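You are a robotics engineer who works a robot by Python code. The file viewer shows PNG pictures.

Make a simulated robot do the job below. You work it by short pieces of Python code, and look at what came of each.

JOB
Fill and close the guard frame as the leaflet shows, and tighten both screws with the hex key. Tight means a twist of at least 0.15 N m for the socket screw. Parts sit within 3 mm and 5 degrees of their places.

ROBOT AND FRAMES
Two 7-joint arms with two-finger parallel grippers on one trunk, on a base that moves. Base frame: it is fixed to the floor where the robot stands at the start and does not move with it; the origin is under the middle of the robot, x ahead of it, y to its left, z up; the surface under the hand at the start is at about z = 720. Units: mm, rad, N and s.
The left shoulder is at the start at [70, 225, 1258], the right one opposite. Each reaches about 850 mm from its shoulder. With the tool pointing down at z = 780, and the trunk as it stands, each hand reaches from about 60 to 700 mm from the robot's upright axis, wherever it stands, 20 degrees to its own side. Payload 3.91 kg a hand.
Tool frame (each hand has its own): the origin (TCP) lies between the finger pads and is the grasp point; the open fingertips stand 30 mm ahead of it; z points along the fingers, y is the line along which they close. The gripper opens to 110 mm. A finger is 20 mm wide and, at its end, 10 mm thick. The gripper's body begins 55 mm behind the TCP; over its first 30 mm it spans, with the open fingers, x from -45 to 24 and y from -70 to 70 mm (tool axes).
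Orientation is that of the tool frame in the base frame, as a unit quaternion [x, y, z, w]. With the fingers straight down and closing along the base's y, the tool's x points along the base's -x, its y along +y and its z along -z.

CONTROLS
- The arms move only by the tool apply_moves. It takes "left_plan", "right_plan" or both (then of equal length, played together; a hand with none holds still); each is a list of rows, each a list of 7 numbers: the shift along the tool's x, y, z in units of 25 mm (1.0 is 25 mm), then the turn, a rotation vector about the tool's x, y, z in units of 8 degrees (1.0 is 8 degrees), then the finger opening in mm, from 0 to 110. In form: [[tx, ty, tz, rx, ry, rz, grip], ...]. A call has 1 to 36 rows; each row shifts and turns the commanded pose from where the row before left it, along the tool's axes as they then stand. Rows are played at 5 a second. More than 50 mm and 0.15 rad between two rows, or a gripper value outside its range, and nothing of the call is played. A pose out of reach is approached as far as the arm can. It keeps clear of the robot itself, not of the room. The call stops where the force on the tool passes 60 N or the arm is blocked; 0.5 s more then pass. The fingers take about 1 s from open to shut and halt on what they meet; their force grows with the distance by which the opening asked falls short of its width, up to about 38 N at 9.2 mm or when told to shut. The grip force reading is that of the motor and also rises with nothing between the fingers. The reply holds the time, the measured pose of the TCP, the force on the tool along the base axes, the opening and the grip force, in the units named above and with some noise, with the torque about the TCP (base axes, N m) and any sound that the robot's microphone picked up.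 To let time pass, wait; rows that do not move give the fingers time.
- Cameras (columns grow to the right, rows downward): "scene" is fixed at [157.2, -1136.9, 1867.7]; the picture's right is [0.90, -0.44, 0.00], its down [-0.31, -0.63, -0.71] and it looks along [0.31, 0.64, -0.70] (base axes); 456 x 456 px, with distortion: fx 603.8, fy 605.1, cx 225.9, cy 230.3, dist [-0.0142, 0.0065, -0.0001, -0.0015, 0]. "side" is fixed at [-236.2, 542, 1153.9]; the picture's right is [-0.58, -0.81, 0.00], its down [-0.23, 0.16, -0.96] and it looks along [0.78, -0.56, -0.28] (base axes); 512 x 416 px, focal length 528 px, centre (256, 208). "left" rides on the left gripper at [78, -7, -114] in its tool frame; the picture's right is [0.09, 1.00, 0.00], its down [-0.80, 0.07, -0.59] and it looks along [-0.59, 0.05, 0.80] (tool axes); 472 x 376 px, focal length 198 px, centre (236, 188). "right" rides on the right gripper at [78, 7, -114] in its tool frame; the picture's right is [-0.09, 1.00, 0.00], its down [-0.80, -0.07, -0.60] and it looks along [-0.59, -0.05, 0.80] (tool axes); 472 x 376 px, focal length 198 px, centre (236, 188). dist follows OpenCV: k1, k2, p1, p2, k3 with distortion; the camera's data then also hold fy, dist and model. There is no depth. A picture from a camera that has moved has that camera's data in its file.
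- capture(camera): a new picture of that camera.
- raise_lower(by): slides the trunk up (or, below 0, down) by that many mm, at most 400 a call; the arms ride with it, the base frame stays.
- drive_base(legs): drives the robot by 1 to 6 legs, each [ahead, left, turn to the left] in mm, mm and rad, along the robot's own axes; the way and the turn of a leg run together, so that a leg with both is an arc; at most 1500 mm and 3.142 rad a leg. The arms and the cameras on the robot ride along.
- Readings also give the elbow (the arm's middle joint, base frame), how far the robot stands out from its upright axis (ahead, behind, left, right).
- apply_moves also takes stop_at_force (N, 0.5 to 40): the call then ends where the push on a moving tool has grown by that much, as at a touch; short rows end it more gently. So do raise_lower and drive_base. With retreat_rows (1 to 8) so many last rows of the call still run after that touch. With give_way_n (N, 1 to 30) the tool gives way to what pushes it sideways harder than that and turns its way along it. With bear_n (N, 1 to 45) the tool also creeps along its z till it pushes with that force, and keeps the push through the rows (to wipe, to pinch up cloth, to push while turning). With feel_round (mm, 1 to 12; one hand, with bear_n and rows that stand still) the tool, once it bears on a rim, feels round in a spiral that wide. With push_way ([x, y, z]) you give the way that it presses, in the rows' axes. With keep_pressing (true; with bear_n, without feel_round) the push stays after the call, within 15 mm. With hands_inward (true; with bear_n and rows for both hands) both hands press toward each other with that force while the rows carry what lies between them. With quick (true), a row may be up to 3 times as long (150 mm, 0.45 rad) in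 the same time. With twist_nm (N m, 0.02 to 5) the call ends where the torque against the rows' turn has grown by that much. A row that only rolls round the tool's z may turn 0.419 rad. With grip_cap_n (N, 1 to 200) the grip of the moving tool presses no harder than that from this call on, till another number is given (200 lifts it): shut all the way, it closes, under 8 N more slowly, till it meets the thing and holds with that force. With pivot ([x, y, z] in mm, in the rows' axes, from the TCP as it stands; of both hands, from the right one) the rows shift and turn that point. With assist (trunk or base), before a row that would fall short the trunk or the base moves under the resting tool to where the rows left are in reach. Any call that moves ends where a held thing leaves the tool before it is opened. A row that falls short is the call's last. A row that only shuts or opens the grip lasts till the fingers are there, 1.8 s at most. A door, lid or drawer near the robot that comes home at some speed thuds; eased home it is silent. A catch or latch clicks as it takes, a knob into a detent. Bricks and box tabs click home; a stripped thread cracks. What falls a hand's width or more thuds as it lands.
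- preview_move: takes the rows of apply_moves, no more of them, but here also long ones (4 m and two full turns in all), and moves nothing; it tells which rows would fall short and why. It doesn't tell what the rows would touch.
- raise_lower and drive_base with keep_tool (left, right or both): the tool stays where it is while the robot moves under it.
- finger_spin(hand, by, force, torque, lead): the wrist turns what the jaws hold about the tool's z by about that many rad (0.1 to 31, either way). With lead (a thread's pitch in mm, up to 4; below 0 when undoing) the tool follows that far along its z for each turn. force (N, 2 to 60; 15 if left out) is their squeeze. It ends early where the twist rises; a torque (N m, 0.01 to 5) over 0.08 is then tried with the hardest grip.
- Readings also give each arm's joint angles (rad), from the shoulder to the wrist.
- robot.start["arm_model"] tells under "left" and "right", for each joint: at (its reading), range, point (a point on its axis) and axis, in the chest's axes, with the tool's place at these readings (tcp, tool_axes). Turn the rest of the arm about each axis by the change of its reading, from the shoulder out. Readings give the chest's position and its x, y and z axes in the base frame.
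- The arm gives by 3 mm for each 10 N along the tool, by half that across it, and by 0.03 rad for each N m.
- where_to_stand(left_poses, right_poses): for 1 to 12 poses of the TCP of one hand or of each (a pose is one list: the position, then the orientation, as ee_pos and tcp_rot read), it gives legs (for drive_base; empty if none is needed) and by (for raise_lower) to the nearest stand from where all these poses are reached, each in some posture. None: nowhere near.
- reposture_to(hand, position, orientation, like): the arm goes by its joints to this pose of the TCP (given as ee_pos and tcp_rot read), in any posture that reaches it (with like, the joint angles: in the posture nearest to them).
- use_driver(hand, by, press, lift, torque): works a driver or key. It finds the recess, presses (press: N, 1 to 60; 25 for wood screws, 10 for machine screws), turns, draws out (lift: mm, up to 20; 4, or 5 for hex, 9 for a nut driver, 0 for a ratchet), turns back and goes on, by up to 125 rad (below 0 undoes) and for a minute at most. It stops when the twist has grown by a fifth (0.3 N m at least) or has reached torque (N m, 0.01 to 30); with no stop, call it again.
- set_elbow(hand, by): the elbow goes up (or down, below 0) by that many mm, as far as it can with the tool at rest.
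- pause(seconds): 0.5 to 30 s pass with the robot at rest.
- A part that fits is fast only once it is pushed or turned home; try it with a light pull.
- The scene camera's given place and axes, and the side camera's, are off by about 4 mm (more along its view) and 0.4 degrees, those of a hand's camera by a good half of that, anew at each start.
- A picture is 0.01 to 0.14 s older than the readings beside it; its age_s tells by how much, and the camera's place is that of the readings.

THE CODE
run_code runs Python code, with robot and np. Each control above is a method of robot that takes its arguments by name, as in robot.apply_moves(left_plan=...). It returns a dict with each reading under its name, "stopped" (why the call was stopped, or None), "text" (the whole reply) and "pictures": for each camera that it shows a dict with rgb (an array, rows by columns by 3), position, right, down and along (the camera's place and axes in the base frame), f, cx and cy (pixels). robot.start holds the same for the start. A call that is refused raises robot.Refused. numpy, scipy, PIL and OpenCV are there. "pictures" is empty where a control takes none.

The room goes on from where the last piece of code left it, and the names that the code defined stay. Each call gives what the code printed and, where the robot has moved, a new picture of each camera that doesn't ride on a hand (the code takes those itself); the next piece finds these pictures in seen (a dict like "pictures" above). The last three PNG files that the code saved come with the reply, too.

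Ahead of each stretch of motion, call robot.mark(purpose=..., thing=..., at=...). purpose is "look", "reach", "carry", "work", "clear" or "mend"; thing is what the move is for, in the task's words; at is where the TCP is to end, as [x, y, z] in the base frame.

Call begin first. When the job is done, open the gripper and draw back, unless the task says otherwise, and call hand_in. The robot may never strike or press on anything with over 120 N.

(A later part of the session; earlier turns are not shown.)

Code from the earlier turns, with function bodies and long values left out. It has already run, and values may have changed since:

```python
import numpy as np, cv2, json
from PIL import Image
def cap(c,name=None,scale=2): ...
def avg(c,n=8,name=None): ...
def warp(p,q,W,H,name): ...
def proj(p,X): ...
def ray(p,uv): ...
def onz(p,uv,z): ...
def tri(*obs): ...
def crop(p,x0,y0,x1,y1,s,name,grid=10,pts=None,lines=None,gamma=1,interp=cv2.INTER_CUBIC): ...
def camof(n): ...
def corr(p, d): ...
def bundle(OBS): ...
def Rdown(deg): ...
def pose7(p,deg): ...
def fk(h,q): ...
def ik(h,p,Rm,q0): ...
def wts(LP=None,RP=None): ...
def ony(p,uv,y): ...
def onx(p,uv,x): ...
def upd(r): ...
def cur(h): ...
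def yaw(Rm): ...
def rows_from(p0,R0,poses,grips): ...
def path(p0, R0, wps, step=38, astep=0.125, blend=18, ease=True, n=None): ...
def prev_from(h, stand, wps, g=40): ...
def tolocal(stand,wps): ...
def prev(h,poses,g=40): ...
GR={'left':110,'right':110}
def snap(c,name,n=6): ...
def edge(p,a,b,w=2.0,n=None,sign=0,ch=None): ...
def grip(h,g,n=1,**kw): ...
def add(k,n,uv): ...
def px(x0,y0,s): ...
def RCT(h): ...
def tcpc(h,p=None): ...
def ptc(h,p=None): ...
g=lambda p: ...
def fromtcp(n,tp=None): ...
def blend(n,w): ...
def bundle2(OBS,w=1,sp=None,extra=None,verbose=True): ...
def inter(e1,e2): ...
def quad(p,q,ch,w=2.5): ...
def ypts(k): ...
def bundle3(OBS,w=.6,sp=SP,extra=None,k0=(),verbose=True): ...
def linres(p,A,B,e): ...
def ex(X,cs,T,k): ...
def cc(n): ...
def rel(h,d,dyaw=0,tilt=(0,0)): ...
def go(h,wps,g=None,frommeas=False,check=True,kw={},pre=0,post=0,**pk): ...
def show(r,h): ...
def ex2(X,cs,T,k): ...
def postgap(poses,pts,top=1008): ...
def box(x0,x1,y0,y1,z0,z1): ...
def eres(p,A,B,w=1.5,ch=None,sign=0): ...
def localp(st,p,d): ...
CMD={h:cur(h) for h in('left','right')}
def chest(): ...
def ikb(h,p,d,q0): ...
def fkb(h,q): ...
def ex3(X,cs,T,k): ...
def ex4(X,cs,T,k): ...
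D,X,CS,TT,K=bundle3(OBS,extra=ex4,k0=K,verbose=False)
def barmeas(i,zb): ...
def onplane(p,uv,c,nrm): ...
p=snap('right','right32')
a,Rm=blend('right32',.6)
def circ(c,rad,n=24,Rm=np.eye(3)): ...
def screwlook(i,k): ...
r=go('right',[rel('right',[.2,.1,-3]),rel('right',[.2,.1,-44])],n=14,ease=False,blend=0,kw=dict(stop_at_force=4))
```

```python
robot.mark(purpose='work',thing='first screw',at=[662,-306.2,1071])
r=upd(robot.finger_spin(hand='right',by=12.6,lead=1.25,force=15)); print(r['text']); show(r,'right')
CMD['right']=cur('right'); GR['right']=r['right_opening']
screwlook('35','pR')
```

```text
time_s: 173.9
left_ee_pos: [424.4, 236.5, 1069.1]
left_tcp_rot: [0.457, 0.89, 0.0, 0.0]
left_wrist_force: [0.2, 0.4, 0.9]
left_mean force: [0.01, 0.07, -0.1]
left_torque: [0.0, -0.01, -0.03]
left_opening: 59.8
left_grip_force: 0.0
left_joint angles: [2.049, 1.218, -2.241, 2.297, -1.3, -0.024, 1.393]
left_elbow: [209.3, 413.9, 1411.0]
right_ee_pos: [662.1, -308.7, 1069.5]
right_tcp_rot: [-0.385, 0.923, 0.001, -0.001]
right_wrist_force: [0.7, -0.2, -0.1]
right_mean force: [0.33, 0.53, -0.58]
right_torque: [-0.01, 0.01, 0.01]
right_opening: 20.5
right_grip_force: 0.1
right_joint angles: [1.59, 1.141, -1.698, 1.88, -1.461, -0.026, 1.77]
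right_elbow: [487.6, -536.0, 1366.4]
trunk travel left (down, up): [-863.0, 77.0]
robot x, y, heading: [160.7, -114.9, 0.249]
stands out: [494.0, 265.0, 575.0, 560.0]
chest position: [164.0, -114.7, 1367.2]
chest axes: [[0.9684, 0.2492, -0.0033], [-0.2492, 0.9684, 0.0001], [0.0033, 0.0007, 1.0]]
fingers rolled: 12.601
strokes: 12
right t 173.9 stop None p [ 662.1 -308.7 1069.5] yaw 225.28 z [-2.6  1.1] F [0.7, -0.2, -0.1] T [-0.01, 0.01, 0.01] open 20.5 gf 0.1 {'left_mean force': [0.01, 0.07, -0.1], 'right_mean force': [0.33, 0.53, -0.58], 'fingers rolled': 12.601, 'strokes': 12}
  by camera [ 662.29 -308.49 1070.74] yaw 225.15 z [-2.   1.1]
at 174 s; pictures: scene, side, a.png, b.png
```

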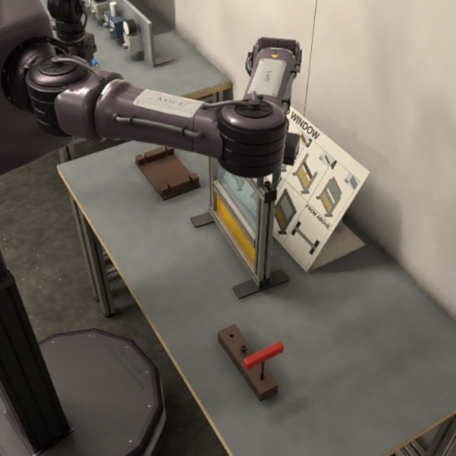

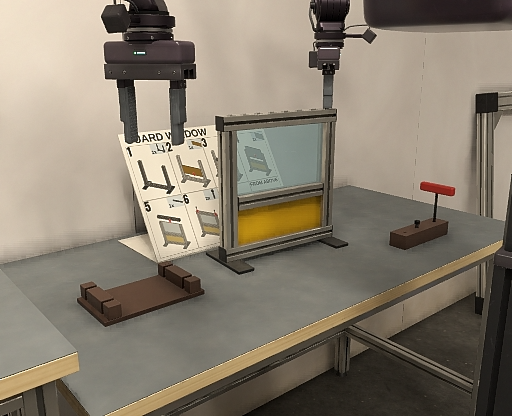

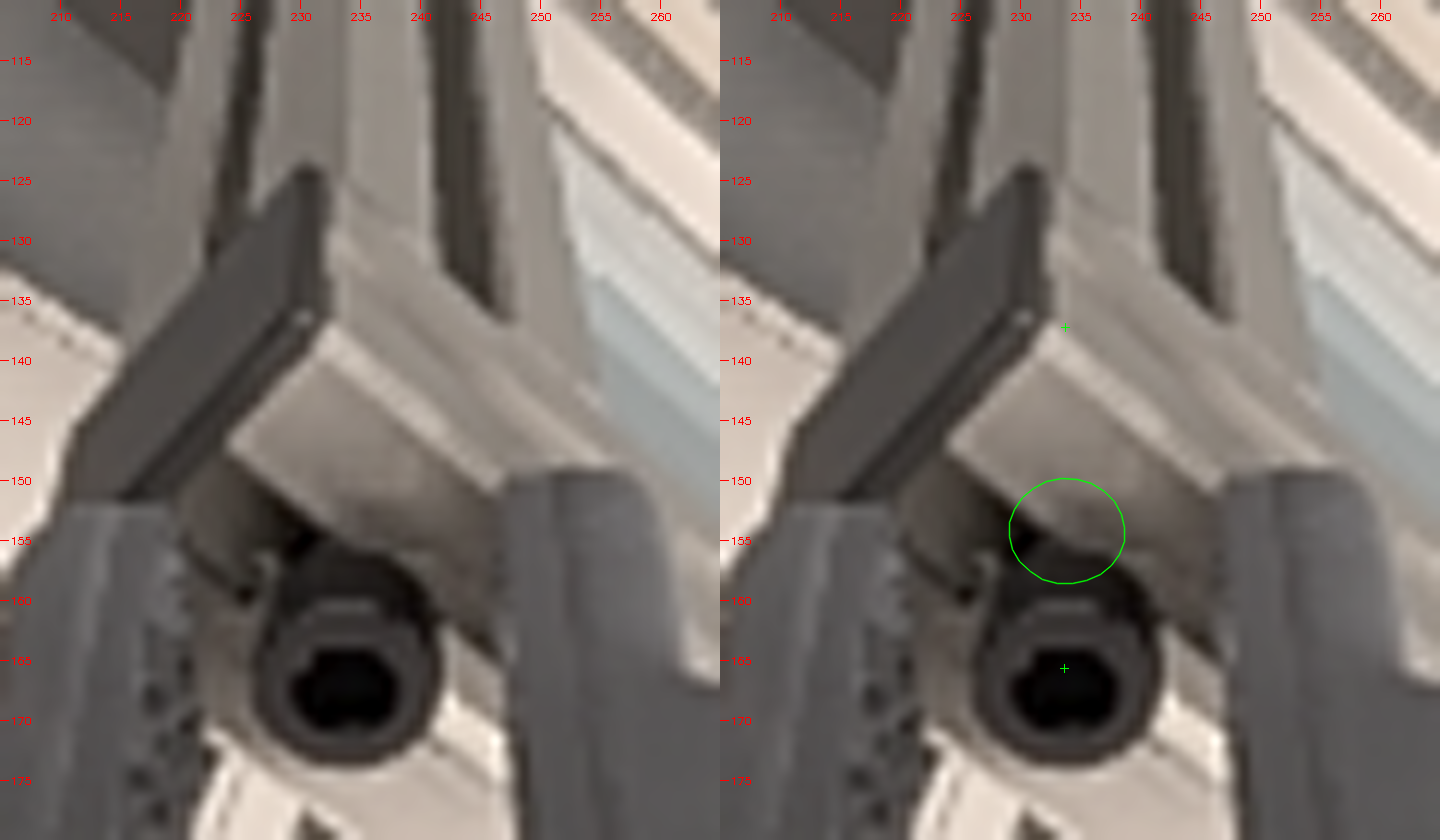

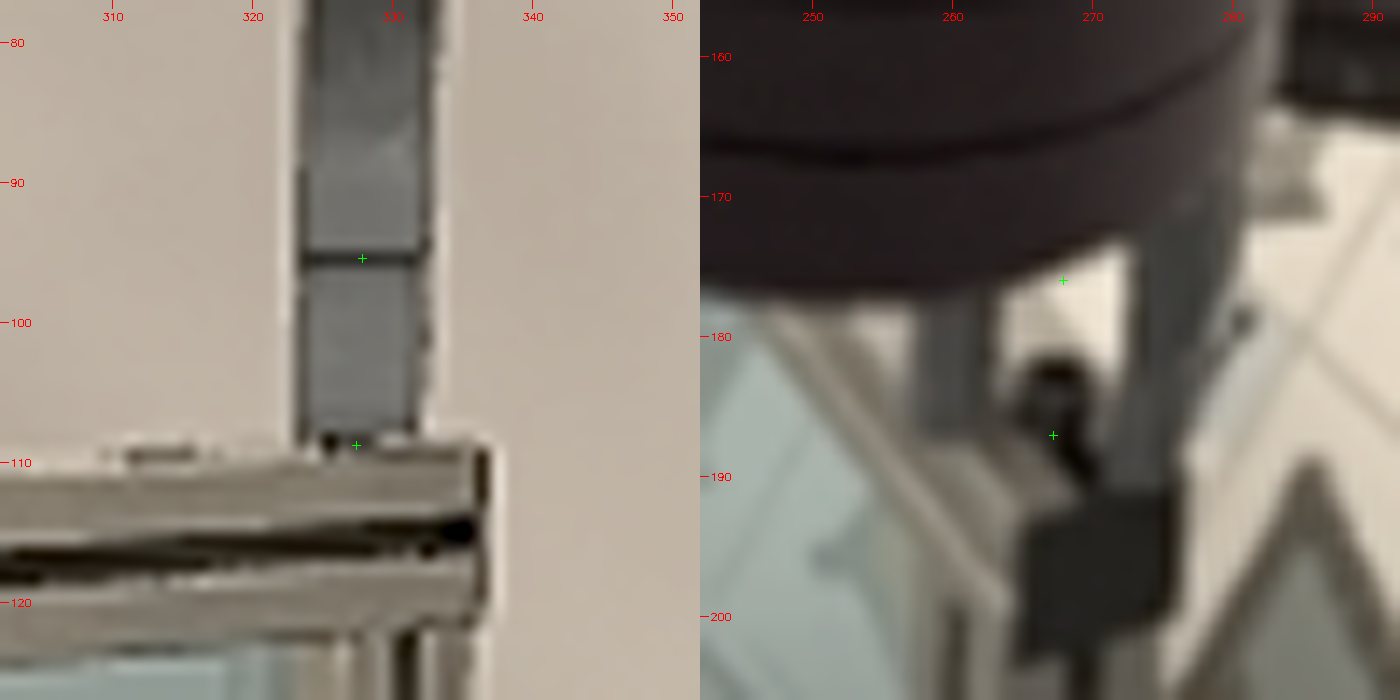

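```python
robot.mark(purpose='clear',thing='first screw',at=[662,-308,1098])
r=go('right',[([662,-308,1098],226)],g=30,step=20)
screwlook('36','pR')
robot.mark(purpose='reach',thing='second screw',at=[520.8,-481.8,793])
r=go('right',[([590,-390,1075],245),([520.8,-481.7,920],268.7),([520.8,-481.7,835],268.7)],blend=16,post=1,g=30)
ptc('right'); p=snap('right','right37'); snap('scene','scene37'); snap('side','side37')
barmeas('37',1007.4)
a,Rm=blend('right37',.6)
Image.fromarray(np.hstack([crop(p,210,115,260,165,14,None,pts=[a+Rm@[0,0,a[2]-771.3]],gamma=.7),crop(cc('side37'),302,85,352,135,14,None,pts=[X['pR']+[0,0,30],X['pR']+[0,0,45]],grid=5)])).save('c.png')
```

```text
right t 175.2 stop None p [ 660.7 -307.  1099.2] yaw 226.16 z [ 4.2 -4.7] F [0.0, -0.4, 0.3] T [0.01, -0.01, -0.03] open 29.4 gf 0.0 {"right joints allow a turn about the tool's z of": [1.222, -4.887]}
   rows 4 err [-1.3  1.   1.2] q [1.794, 1.134, -1.855, 1.916, -1.461, 0.054, 1.789]
  by camera [ 662.64 -306.91 1098.27] yaw 226.14 z [ 3.4 -4.5]
right t 178.2 stop None p [ 521.8 -484.1  835.3] yaw 268.54 z [-2.8  0. ] F [-0.6, -1.0, -0.3] T [0.0, 0.04, -0.03] open 29.4 gf 0.0 {"right joints allow a turn about the tool's z of": [2.443, -3.491]}
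   rows 13 err [ 1.  -2.4  0.3] q [1.185, 1.452, -2.189, 1.761, -0.583, -0.204, 0.489]
  by camera [ 522.24 -483.14  836.54] yaw 268.66 z [-1.6 -0.5]
side px/mm [-0.29 -0.05] [-0.36  0.03]
 side 1 bar -0.55 post -0.17
 side -1 bar -0.23 post -0.36
 side bottom [array([-0.03, -0.32]), array([-0.02, -0.24])]
scene px/mm [ 0.39 -0.12] [-0.2  -0.24] [ 0.01 -0.35]
 scene cap side 1 [-0.02 -0.  ] top/bot [-0.09 -0.27]
 scene cap side -1 [-0.01 -0.  ] top/bot [-0.16 -0.51]
 scene low cap side 1 [-0.21 -0.02] top/bot [-0.33 -0.9 ]
 scene low cap side -1 [-0.52 -0.03] top/bot [0.13 0.35]
 scene post slot [0.12 0.01] [-0.3  -0.02] [0.15 0.01]
at 178 s; pictures: scene, side, a.png, b.png, c.png
```

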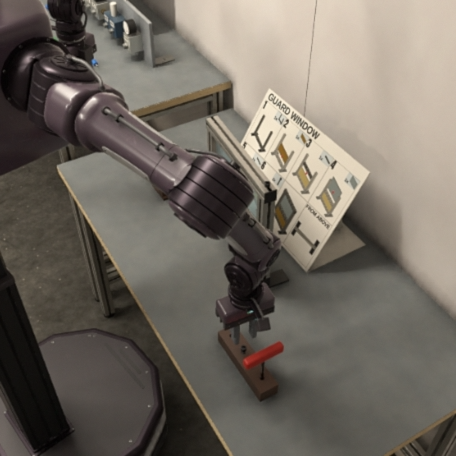

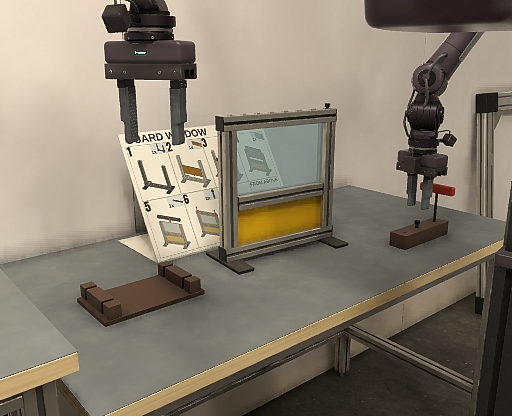

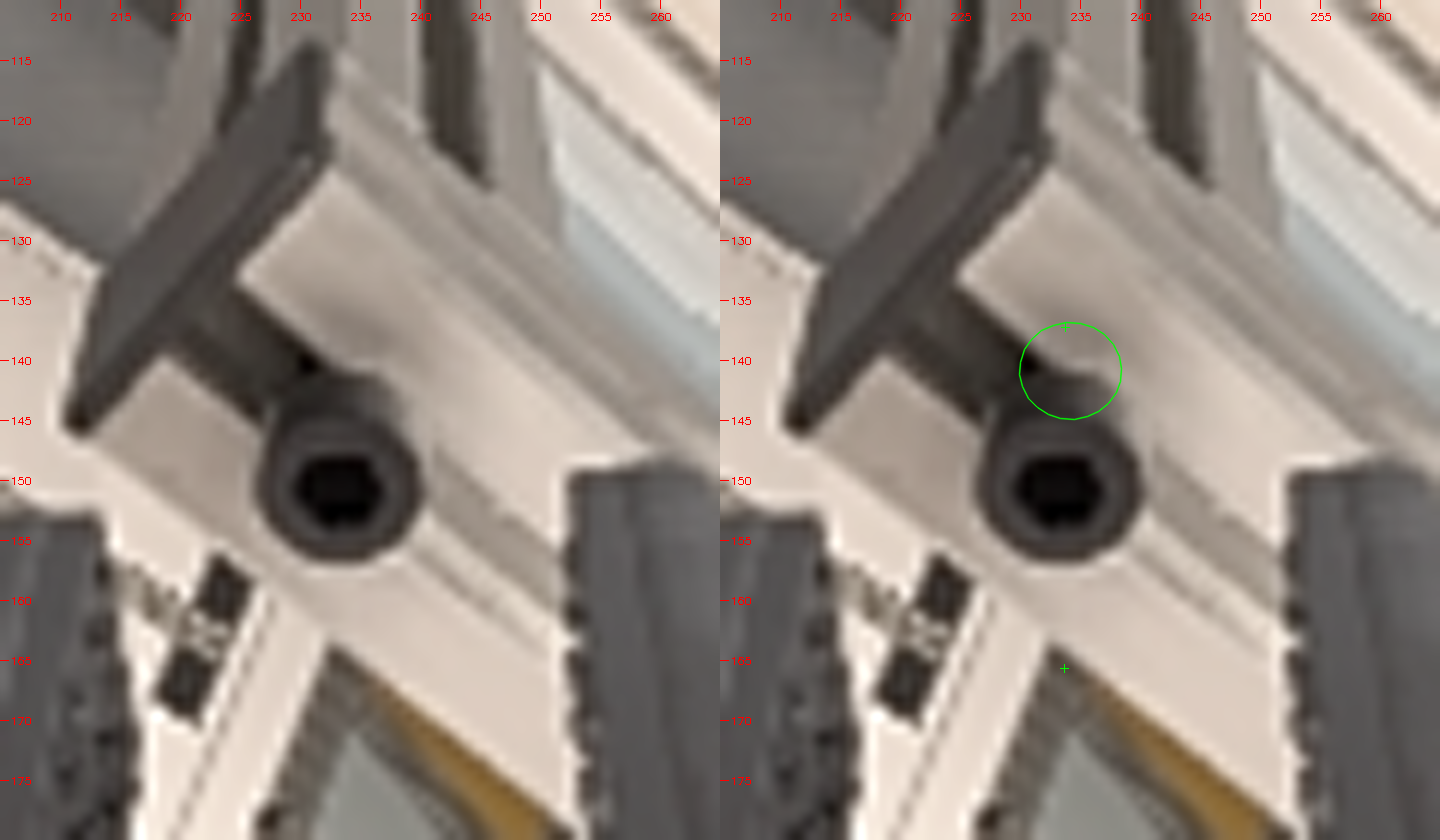

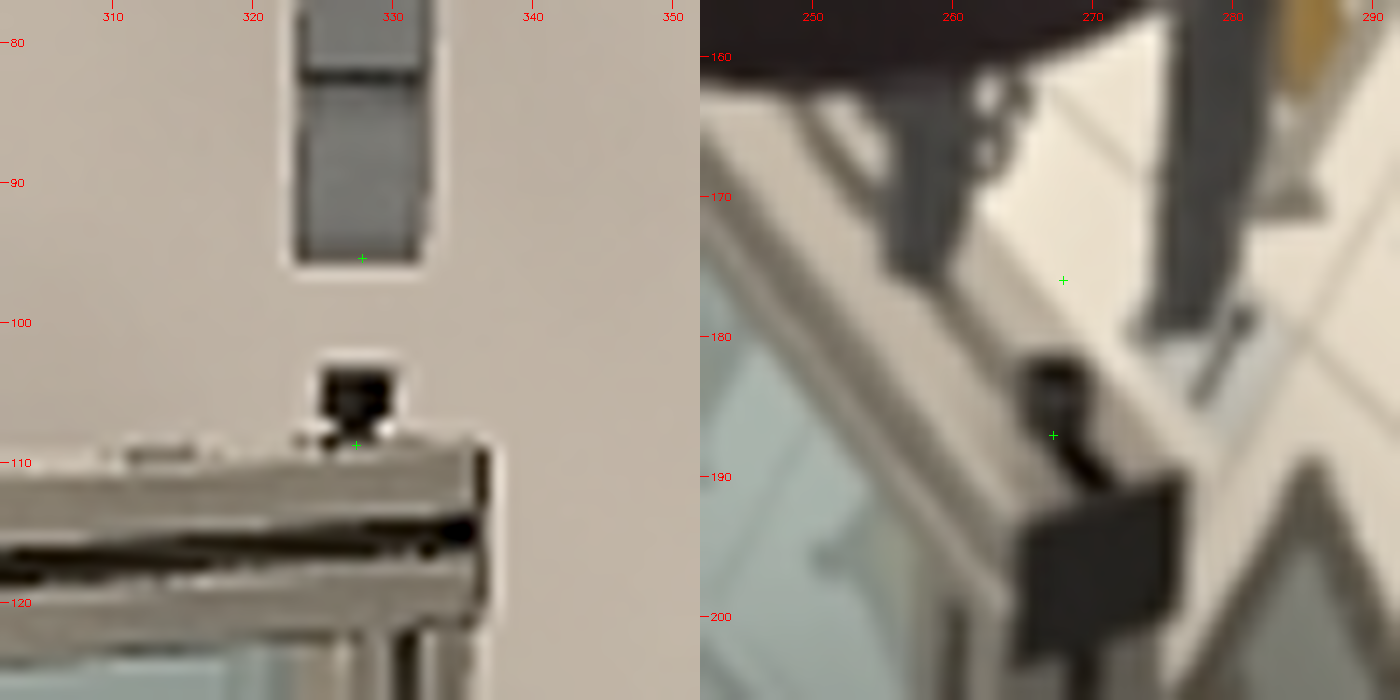

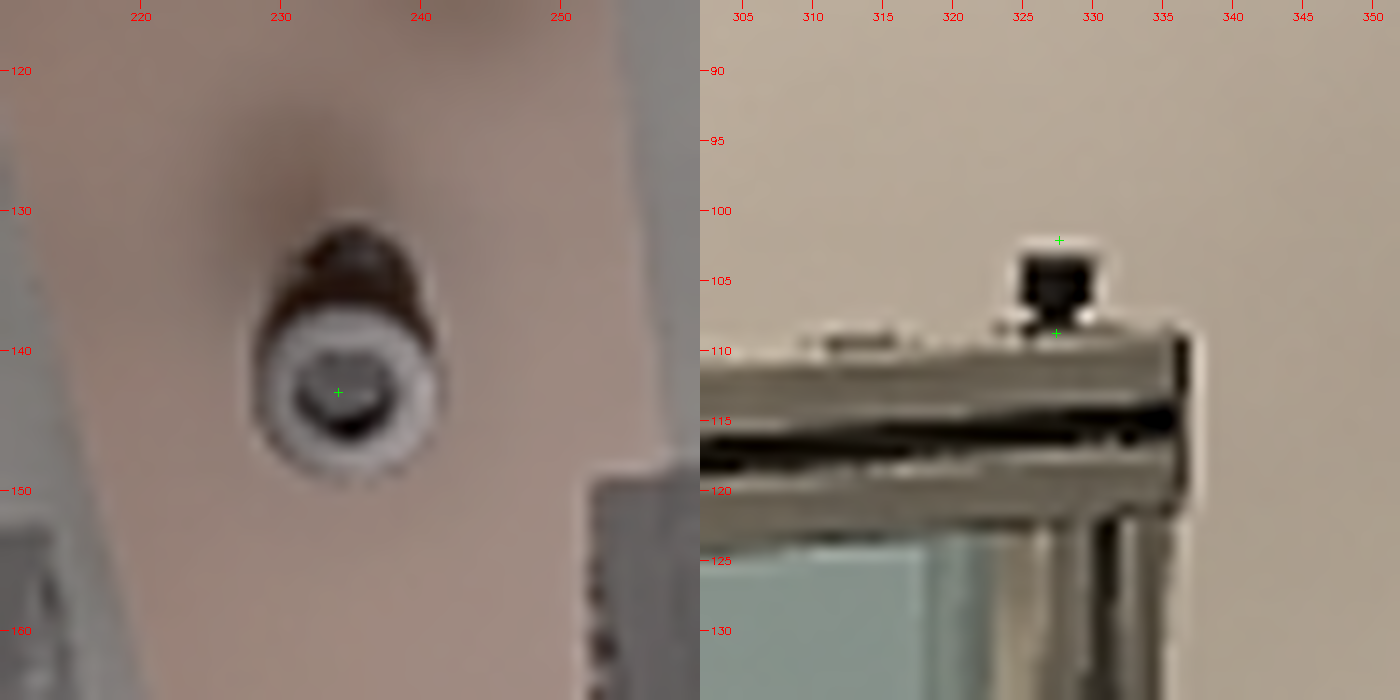

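```python
r=go('right',[rel('right',[-.4,0,-42.5])],step=20,post=1,g=24)
ptc('right'); p=snap('right','right38'); snap('side','side38')
a,Rm=blend('right38',.6)
Image.fromarray(np.hstack([crop(p,210,135,260,185,14,None,pts=[a+Rm@[0,0,a[2]-771.3]],gamma=.7),crop(cc('side38'),392,195,442,245,14,None,grid=5)])).save('c.png')
```

```text
right t 179.3 stop None p [ 520.4 -481.8  791.9] yaw 268.70 z [ 1.4 -4.3] F [0.0, -0.9, 0.9] T [0.0, 0.05, 0.01] open 23.6 gf 0.1 {"right joints allow a turn about the tool's z of": [2.443, -3.491]}
   rows 5 err [ 0.  -0.1 -0.6] q [1.019, 1.321, -2.143, 1.625, -0.463, -0.182, 0.513]
  by camera [ 521.49 -482.76  791.75] yaw 268.53 z [-0.  -3.2]
at 179 s; pictures: scene, side, c.png
```

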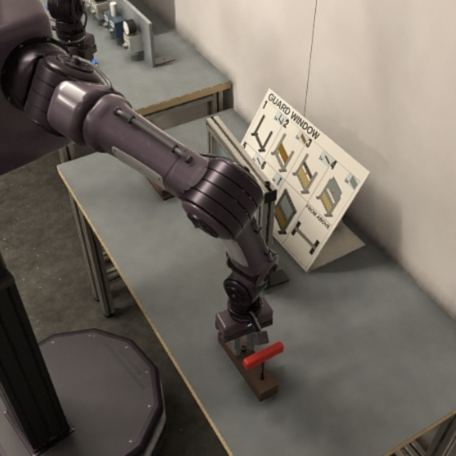

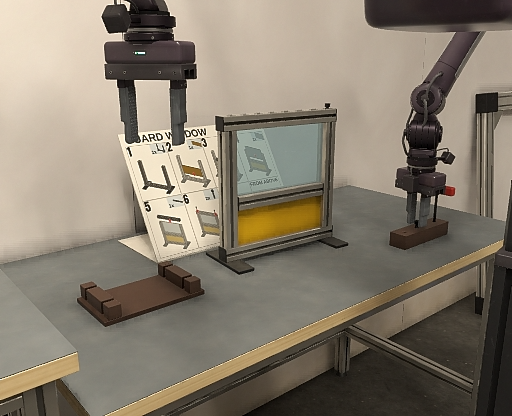

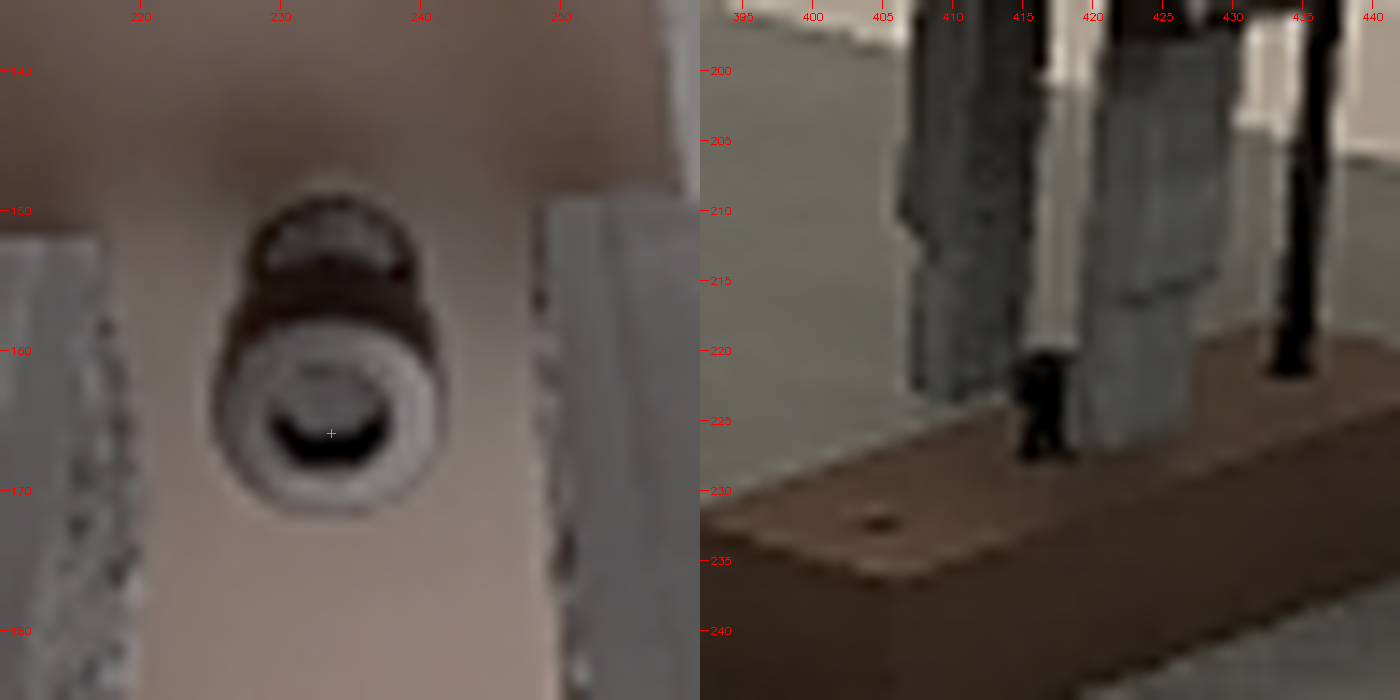

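```python
r=grip('right',0)
assert 9<r['right_opening']<14
robot.mark(purpose='carry',thing='second screw',at=[667.6,-36.3,1074])
a=CMD['right'][0]
r=go('right',[([a[0]+.3,a[1]-.3,835],268.7)],step=12,ease=False)
r=go('right',[([a[0]+.3,a[1]-.3,860],268.7),([575,-330,1050],268.7),([625,-130,1130],268.7),([667.4,-35.8,1134],268.7),([667.4,-35.8,1112],268.7)],blend=8,post=2)
screwlook('39','pL')
```

```text
right t 180.1 stop None p [ 520.5 -481.6  792.3] yaw 268.70 z [-0.  -2.8] F [0.1, 0.8, 0.1] T [0.0, 0.01, -0.01] open 12.2 gf 38.6 {'left_mean force': [-0.1, 0.05, -0.01], 'right_mean force': [-0.19, -0.25, 0.03], "right joints allow a turn about the tool's z of": [2.443, -3.491]}
right t 181.3 stop None p [ 520.2 -482.   836. ] yaw 268.70 z [-0.  -2.8] F [-0.7, 0.2, -0.1] T [0.0, 0.02, -0.02] open 12.1 gf 37.8 {"right joints allow a turn about the tool's z of": [2.443, -3.491]}
   rows 4 err [-0.5  0.   1. ] q [1.093, 1.461, -2.093, 1.763, -0.586, -0.213, 0.478]
right t 186.4 stop None p [ 667.4  -35.4 1111.1] yaw 268.70 z [-0.1 -5.7] F [-0.1, 0.0, 0.1] T [-0.03, -0.01, 0.01] open 12.1 gf 38.4 {'left_mean force': [-0.17, -0.09, 0.09], 'right_mean force': [0.06, -0.15, -0.41], "right joints allow a turn about the tool's z of": [1.571, -4.887]}
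   rows 21 err [ 0.   0.4 -0.9] q [1.93, 0.243, -2.044, 1.527, -1.203, 0.36, 1.545]
  by camera [ 667.72  -36.89 1113.16] yaw 268.61 z [ 0.3 -4.4]
at 186 s; pictures: scene, side, a.png, b.png
```

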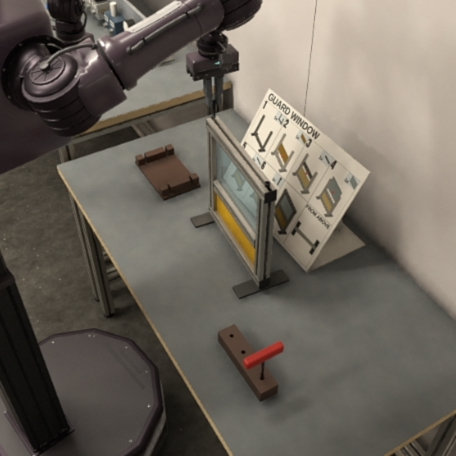

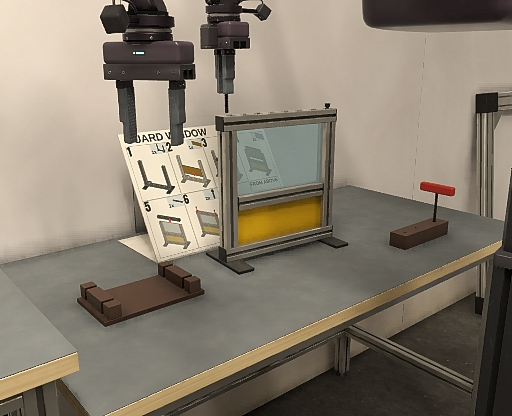

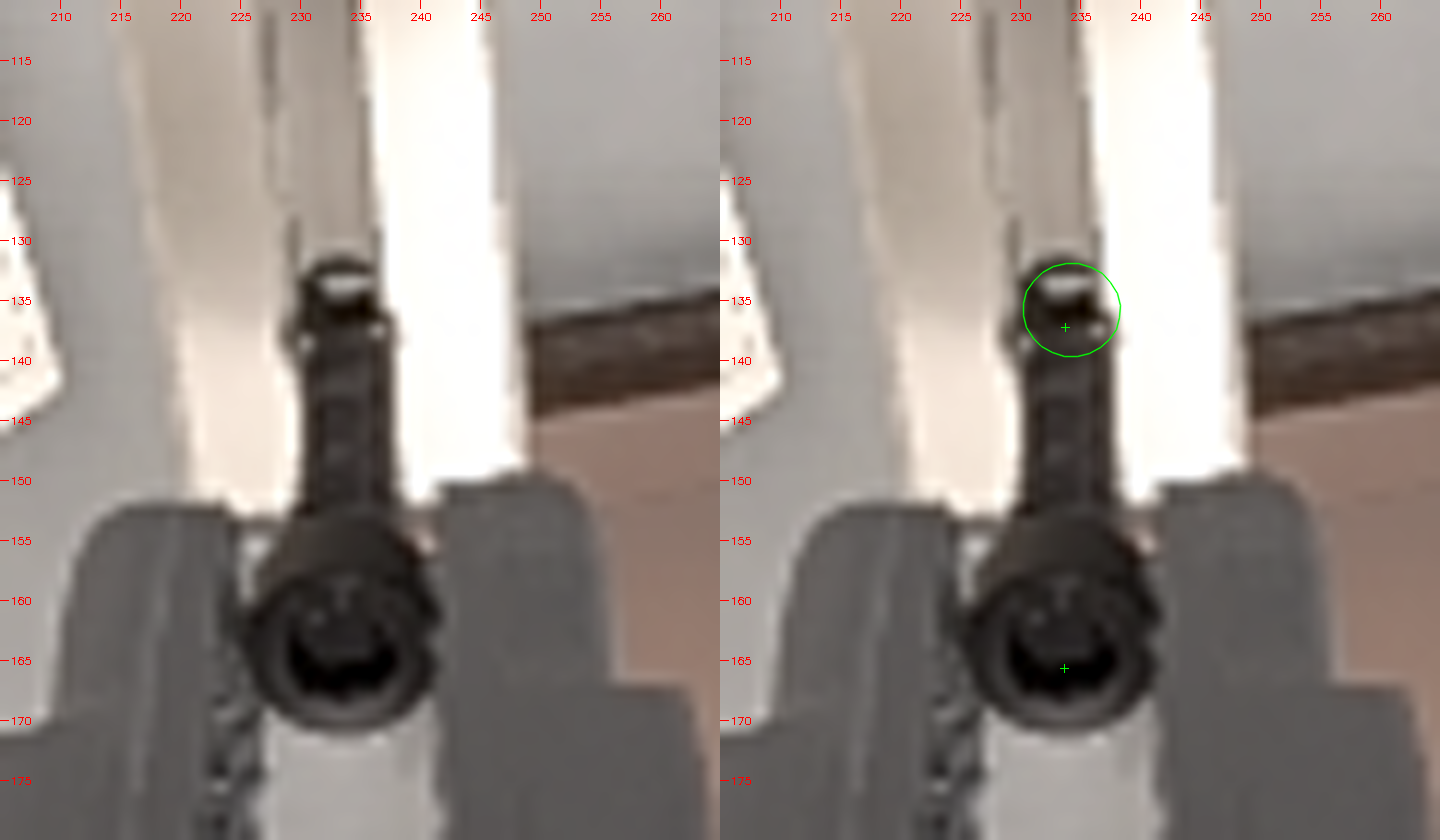

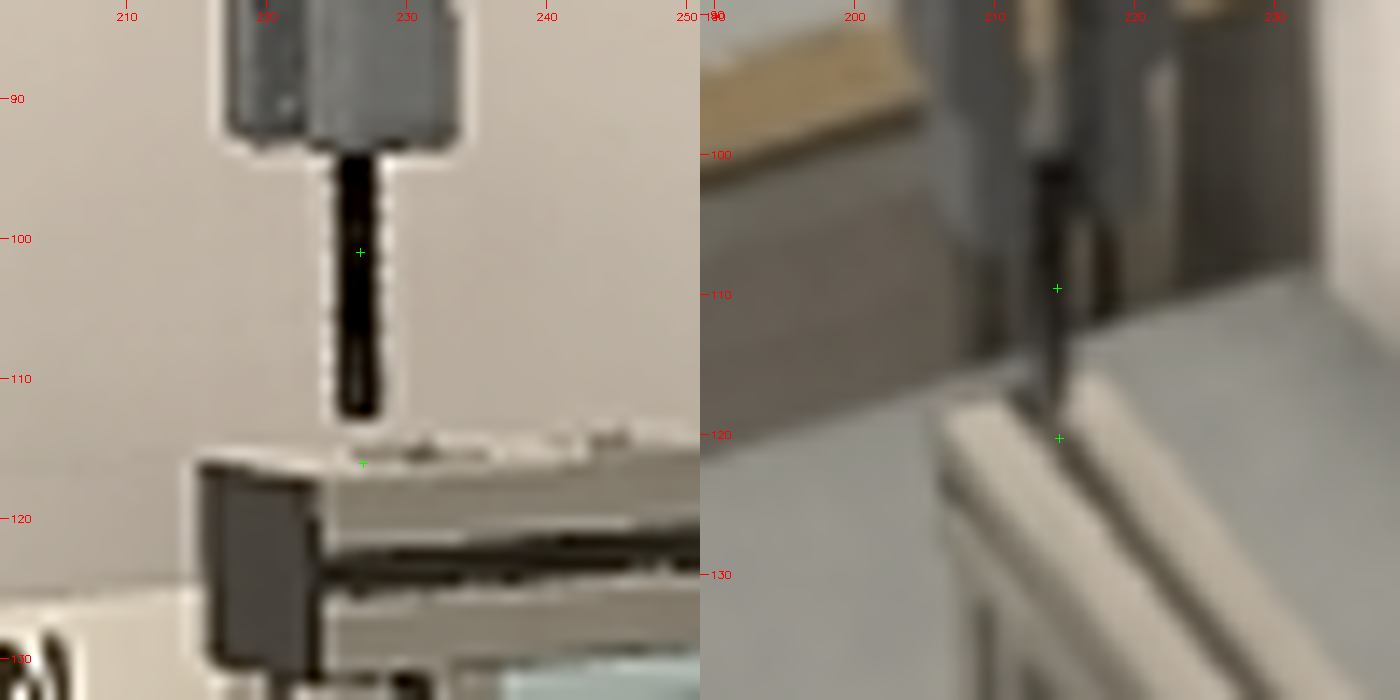

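```python
r=go('right',[rel('right',[.4,-.3,-3]),rel('right',[.4,-.3,-44])],n=14,ease=False,blend=0,kw=dict(stop_at_force=4))
screwlook('40','pL')
```

```text
right t 189.8 stop stopped in row 14 (right hand): the force on the tool changed by as much as was asked; the commanded pose now lies on the row's line, as far along as the tool got p [ 667.6  -36.4 1073. ] yaw 268.70 z [-0.1 -5.7] F [0.1, 0.6, -1.3] T [0.01, -0.02, -0.02] open 12.1 gf 37.9 {"right joints allow a turn about the tool's z of": [1.571, -4.887]}
   rows 14 err [-0.2 -0.3  0. ] q [1.85, 0.232, -2.07, 1.503, -1.157, 0.295, 1.539]
  by camera [ 668.04  -35.96 1073.21] yaw 268.67 z [ 0.3 -2.4]
at 190 s; pictures: scene, side, a.png, b.png
```

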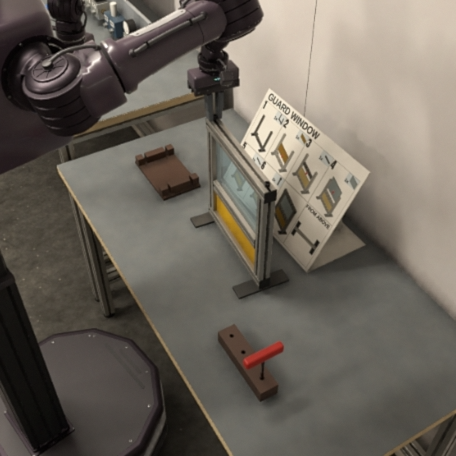

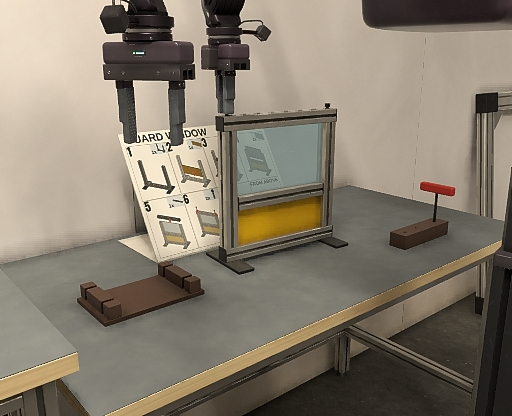

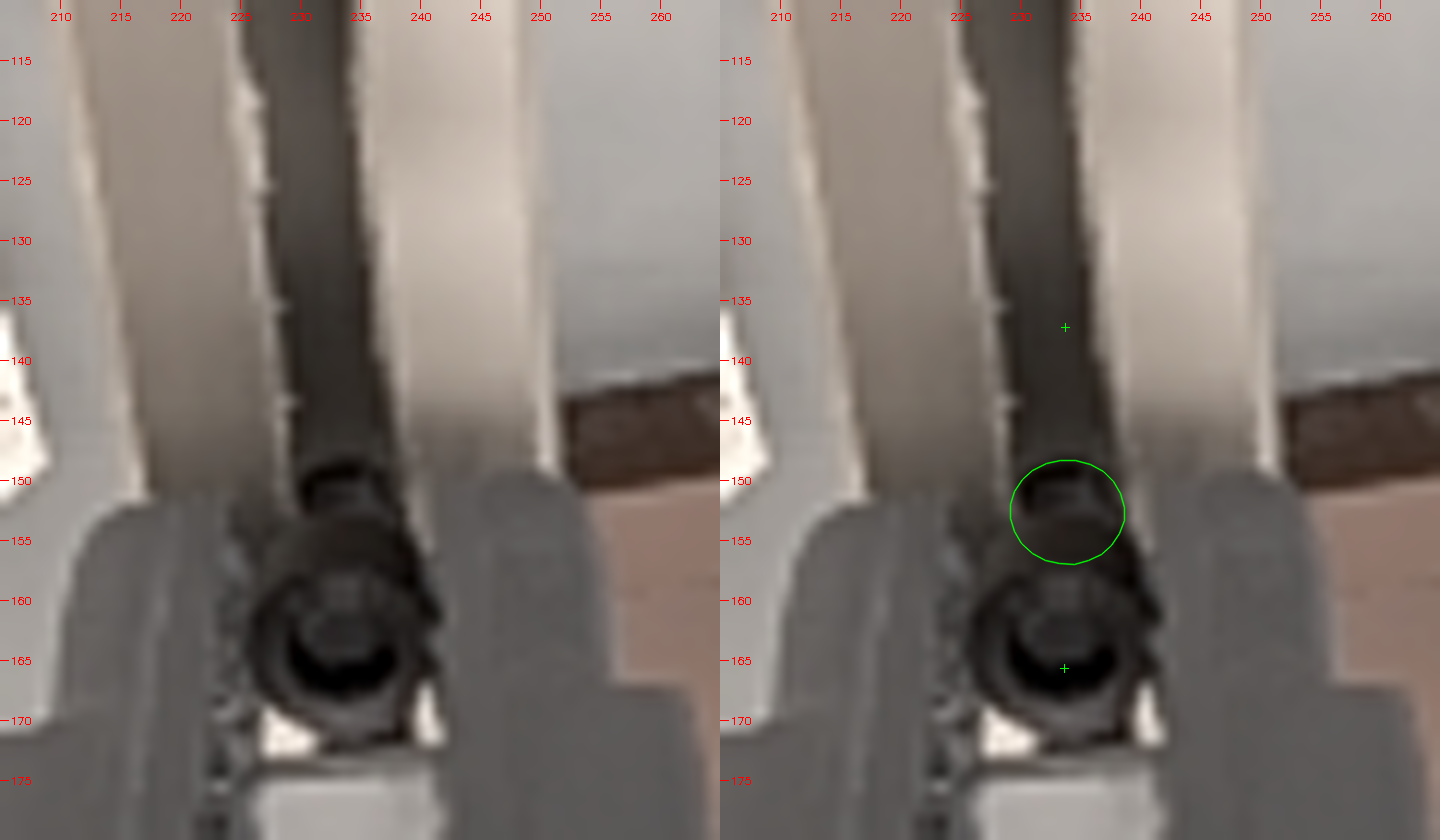

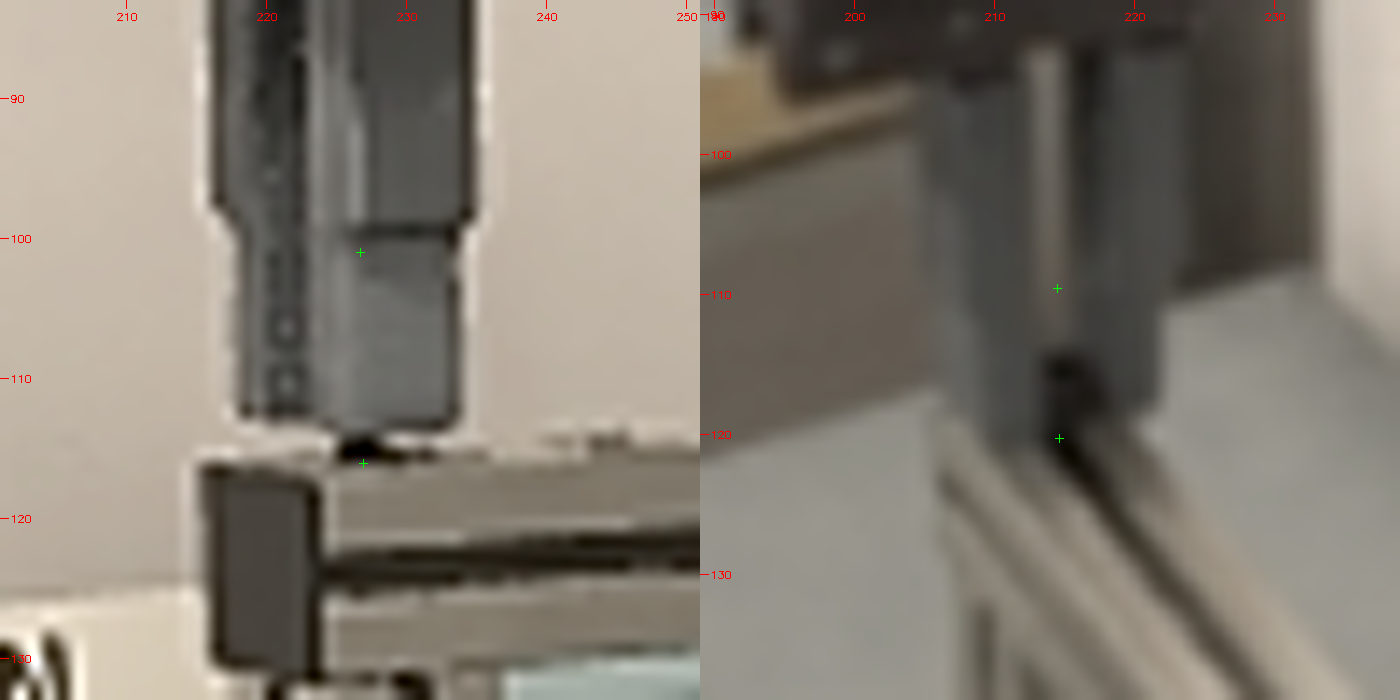

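```python
robot.mark(purpose='work',thing='second screw',at=[667.6,-36.4,1071])
r=upd(robot.finger_spin(hand='right',by=9.4,lead=1.25,force=15)); show(r,'right'); print(r['right_joint angles'])
CMD['right']=cur('right'); GR['right']=r['right_opening']; snap('right','right41')
robot.mark(purpose='clear',thing='second screw',at=[667,-38,1098])
a,Rm=cur('right')
r=go('right',[([a[0],a[1],1098],yaw(Rm))],g=30,step=20)
screwlook('42','pL')
Image.fromarray(np.vstack([np.hstack([crop(cc('right16'),320,95,400,145,9,None),crop(cc('side42'),400,175,480,225,9,None)]),np.hstack([crop(cc('scene42'),225,335,305,385,9,None),crop(cc('rightA'),85,128,165,178,9,None)])])).save('c.png')
```

```text
right t 213.1 stop None p [ 668.5  -37.5 1070.9] yaw 269.51 z [ 2.8 -2.8] F [0.1, 0.2, -0.3] T [0.0, 0.04, 0.02] open 21.3 gf 0.0 {'left_mean force': [-0.28, -0.2, 0.14], 'right_mean force': [-0.62, 0.5, -0.81], 'fingers rolled': 9.407, 'strokes': 4}
[1.583, 0.311, -1.686, 1.428, -1.459, 0.017, 1.377]
right t 214.2 stop None p [ 667.5  -37.7 1098.1] yaw 269.68 z [ 4.2 -4.3] F [0.4, 0.6, -0.4] T [0.01, 0.02, -0.02] open 30.2 gf 0.1 {"right joints allow a turn about the tool's z of": [1.571, -4.887]}
   rows 4 err [-1.  -0.2  0.1] q [1.705, 0.305, -1.773, 1.468, -1.422, 0.134, 1.419]
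  by camera [ 667.95  -38.3  1098.  ] yaw 269.61 z [ 5.5 -3.1]
at 214 s; pictures: scene, side, a.png, b.png, c.png
```

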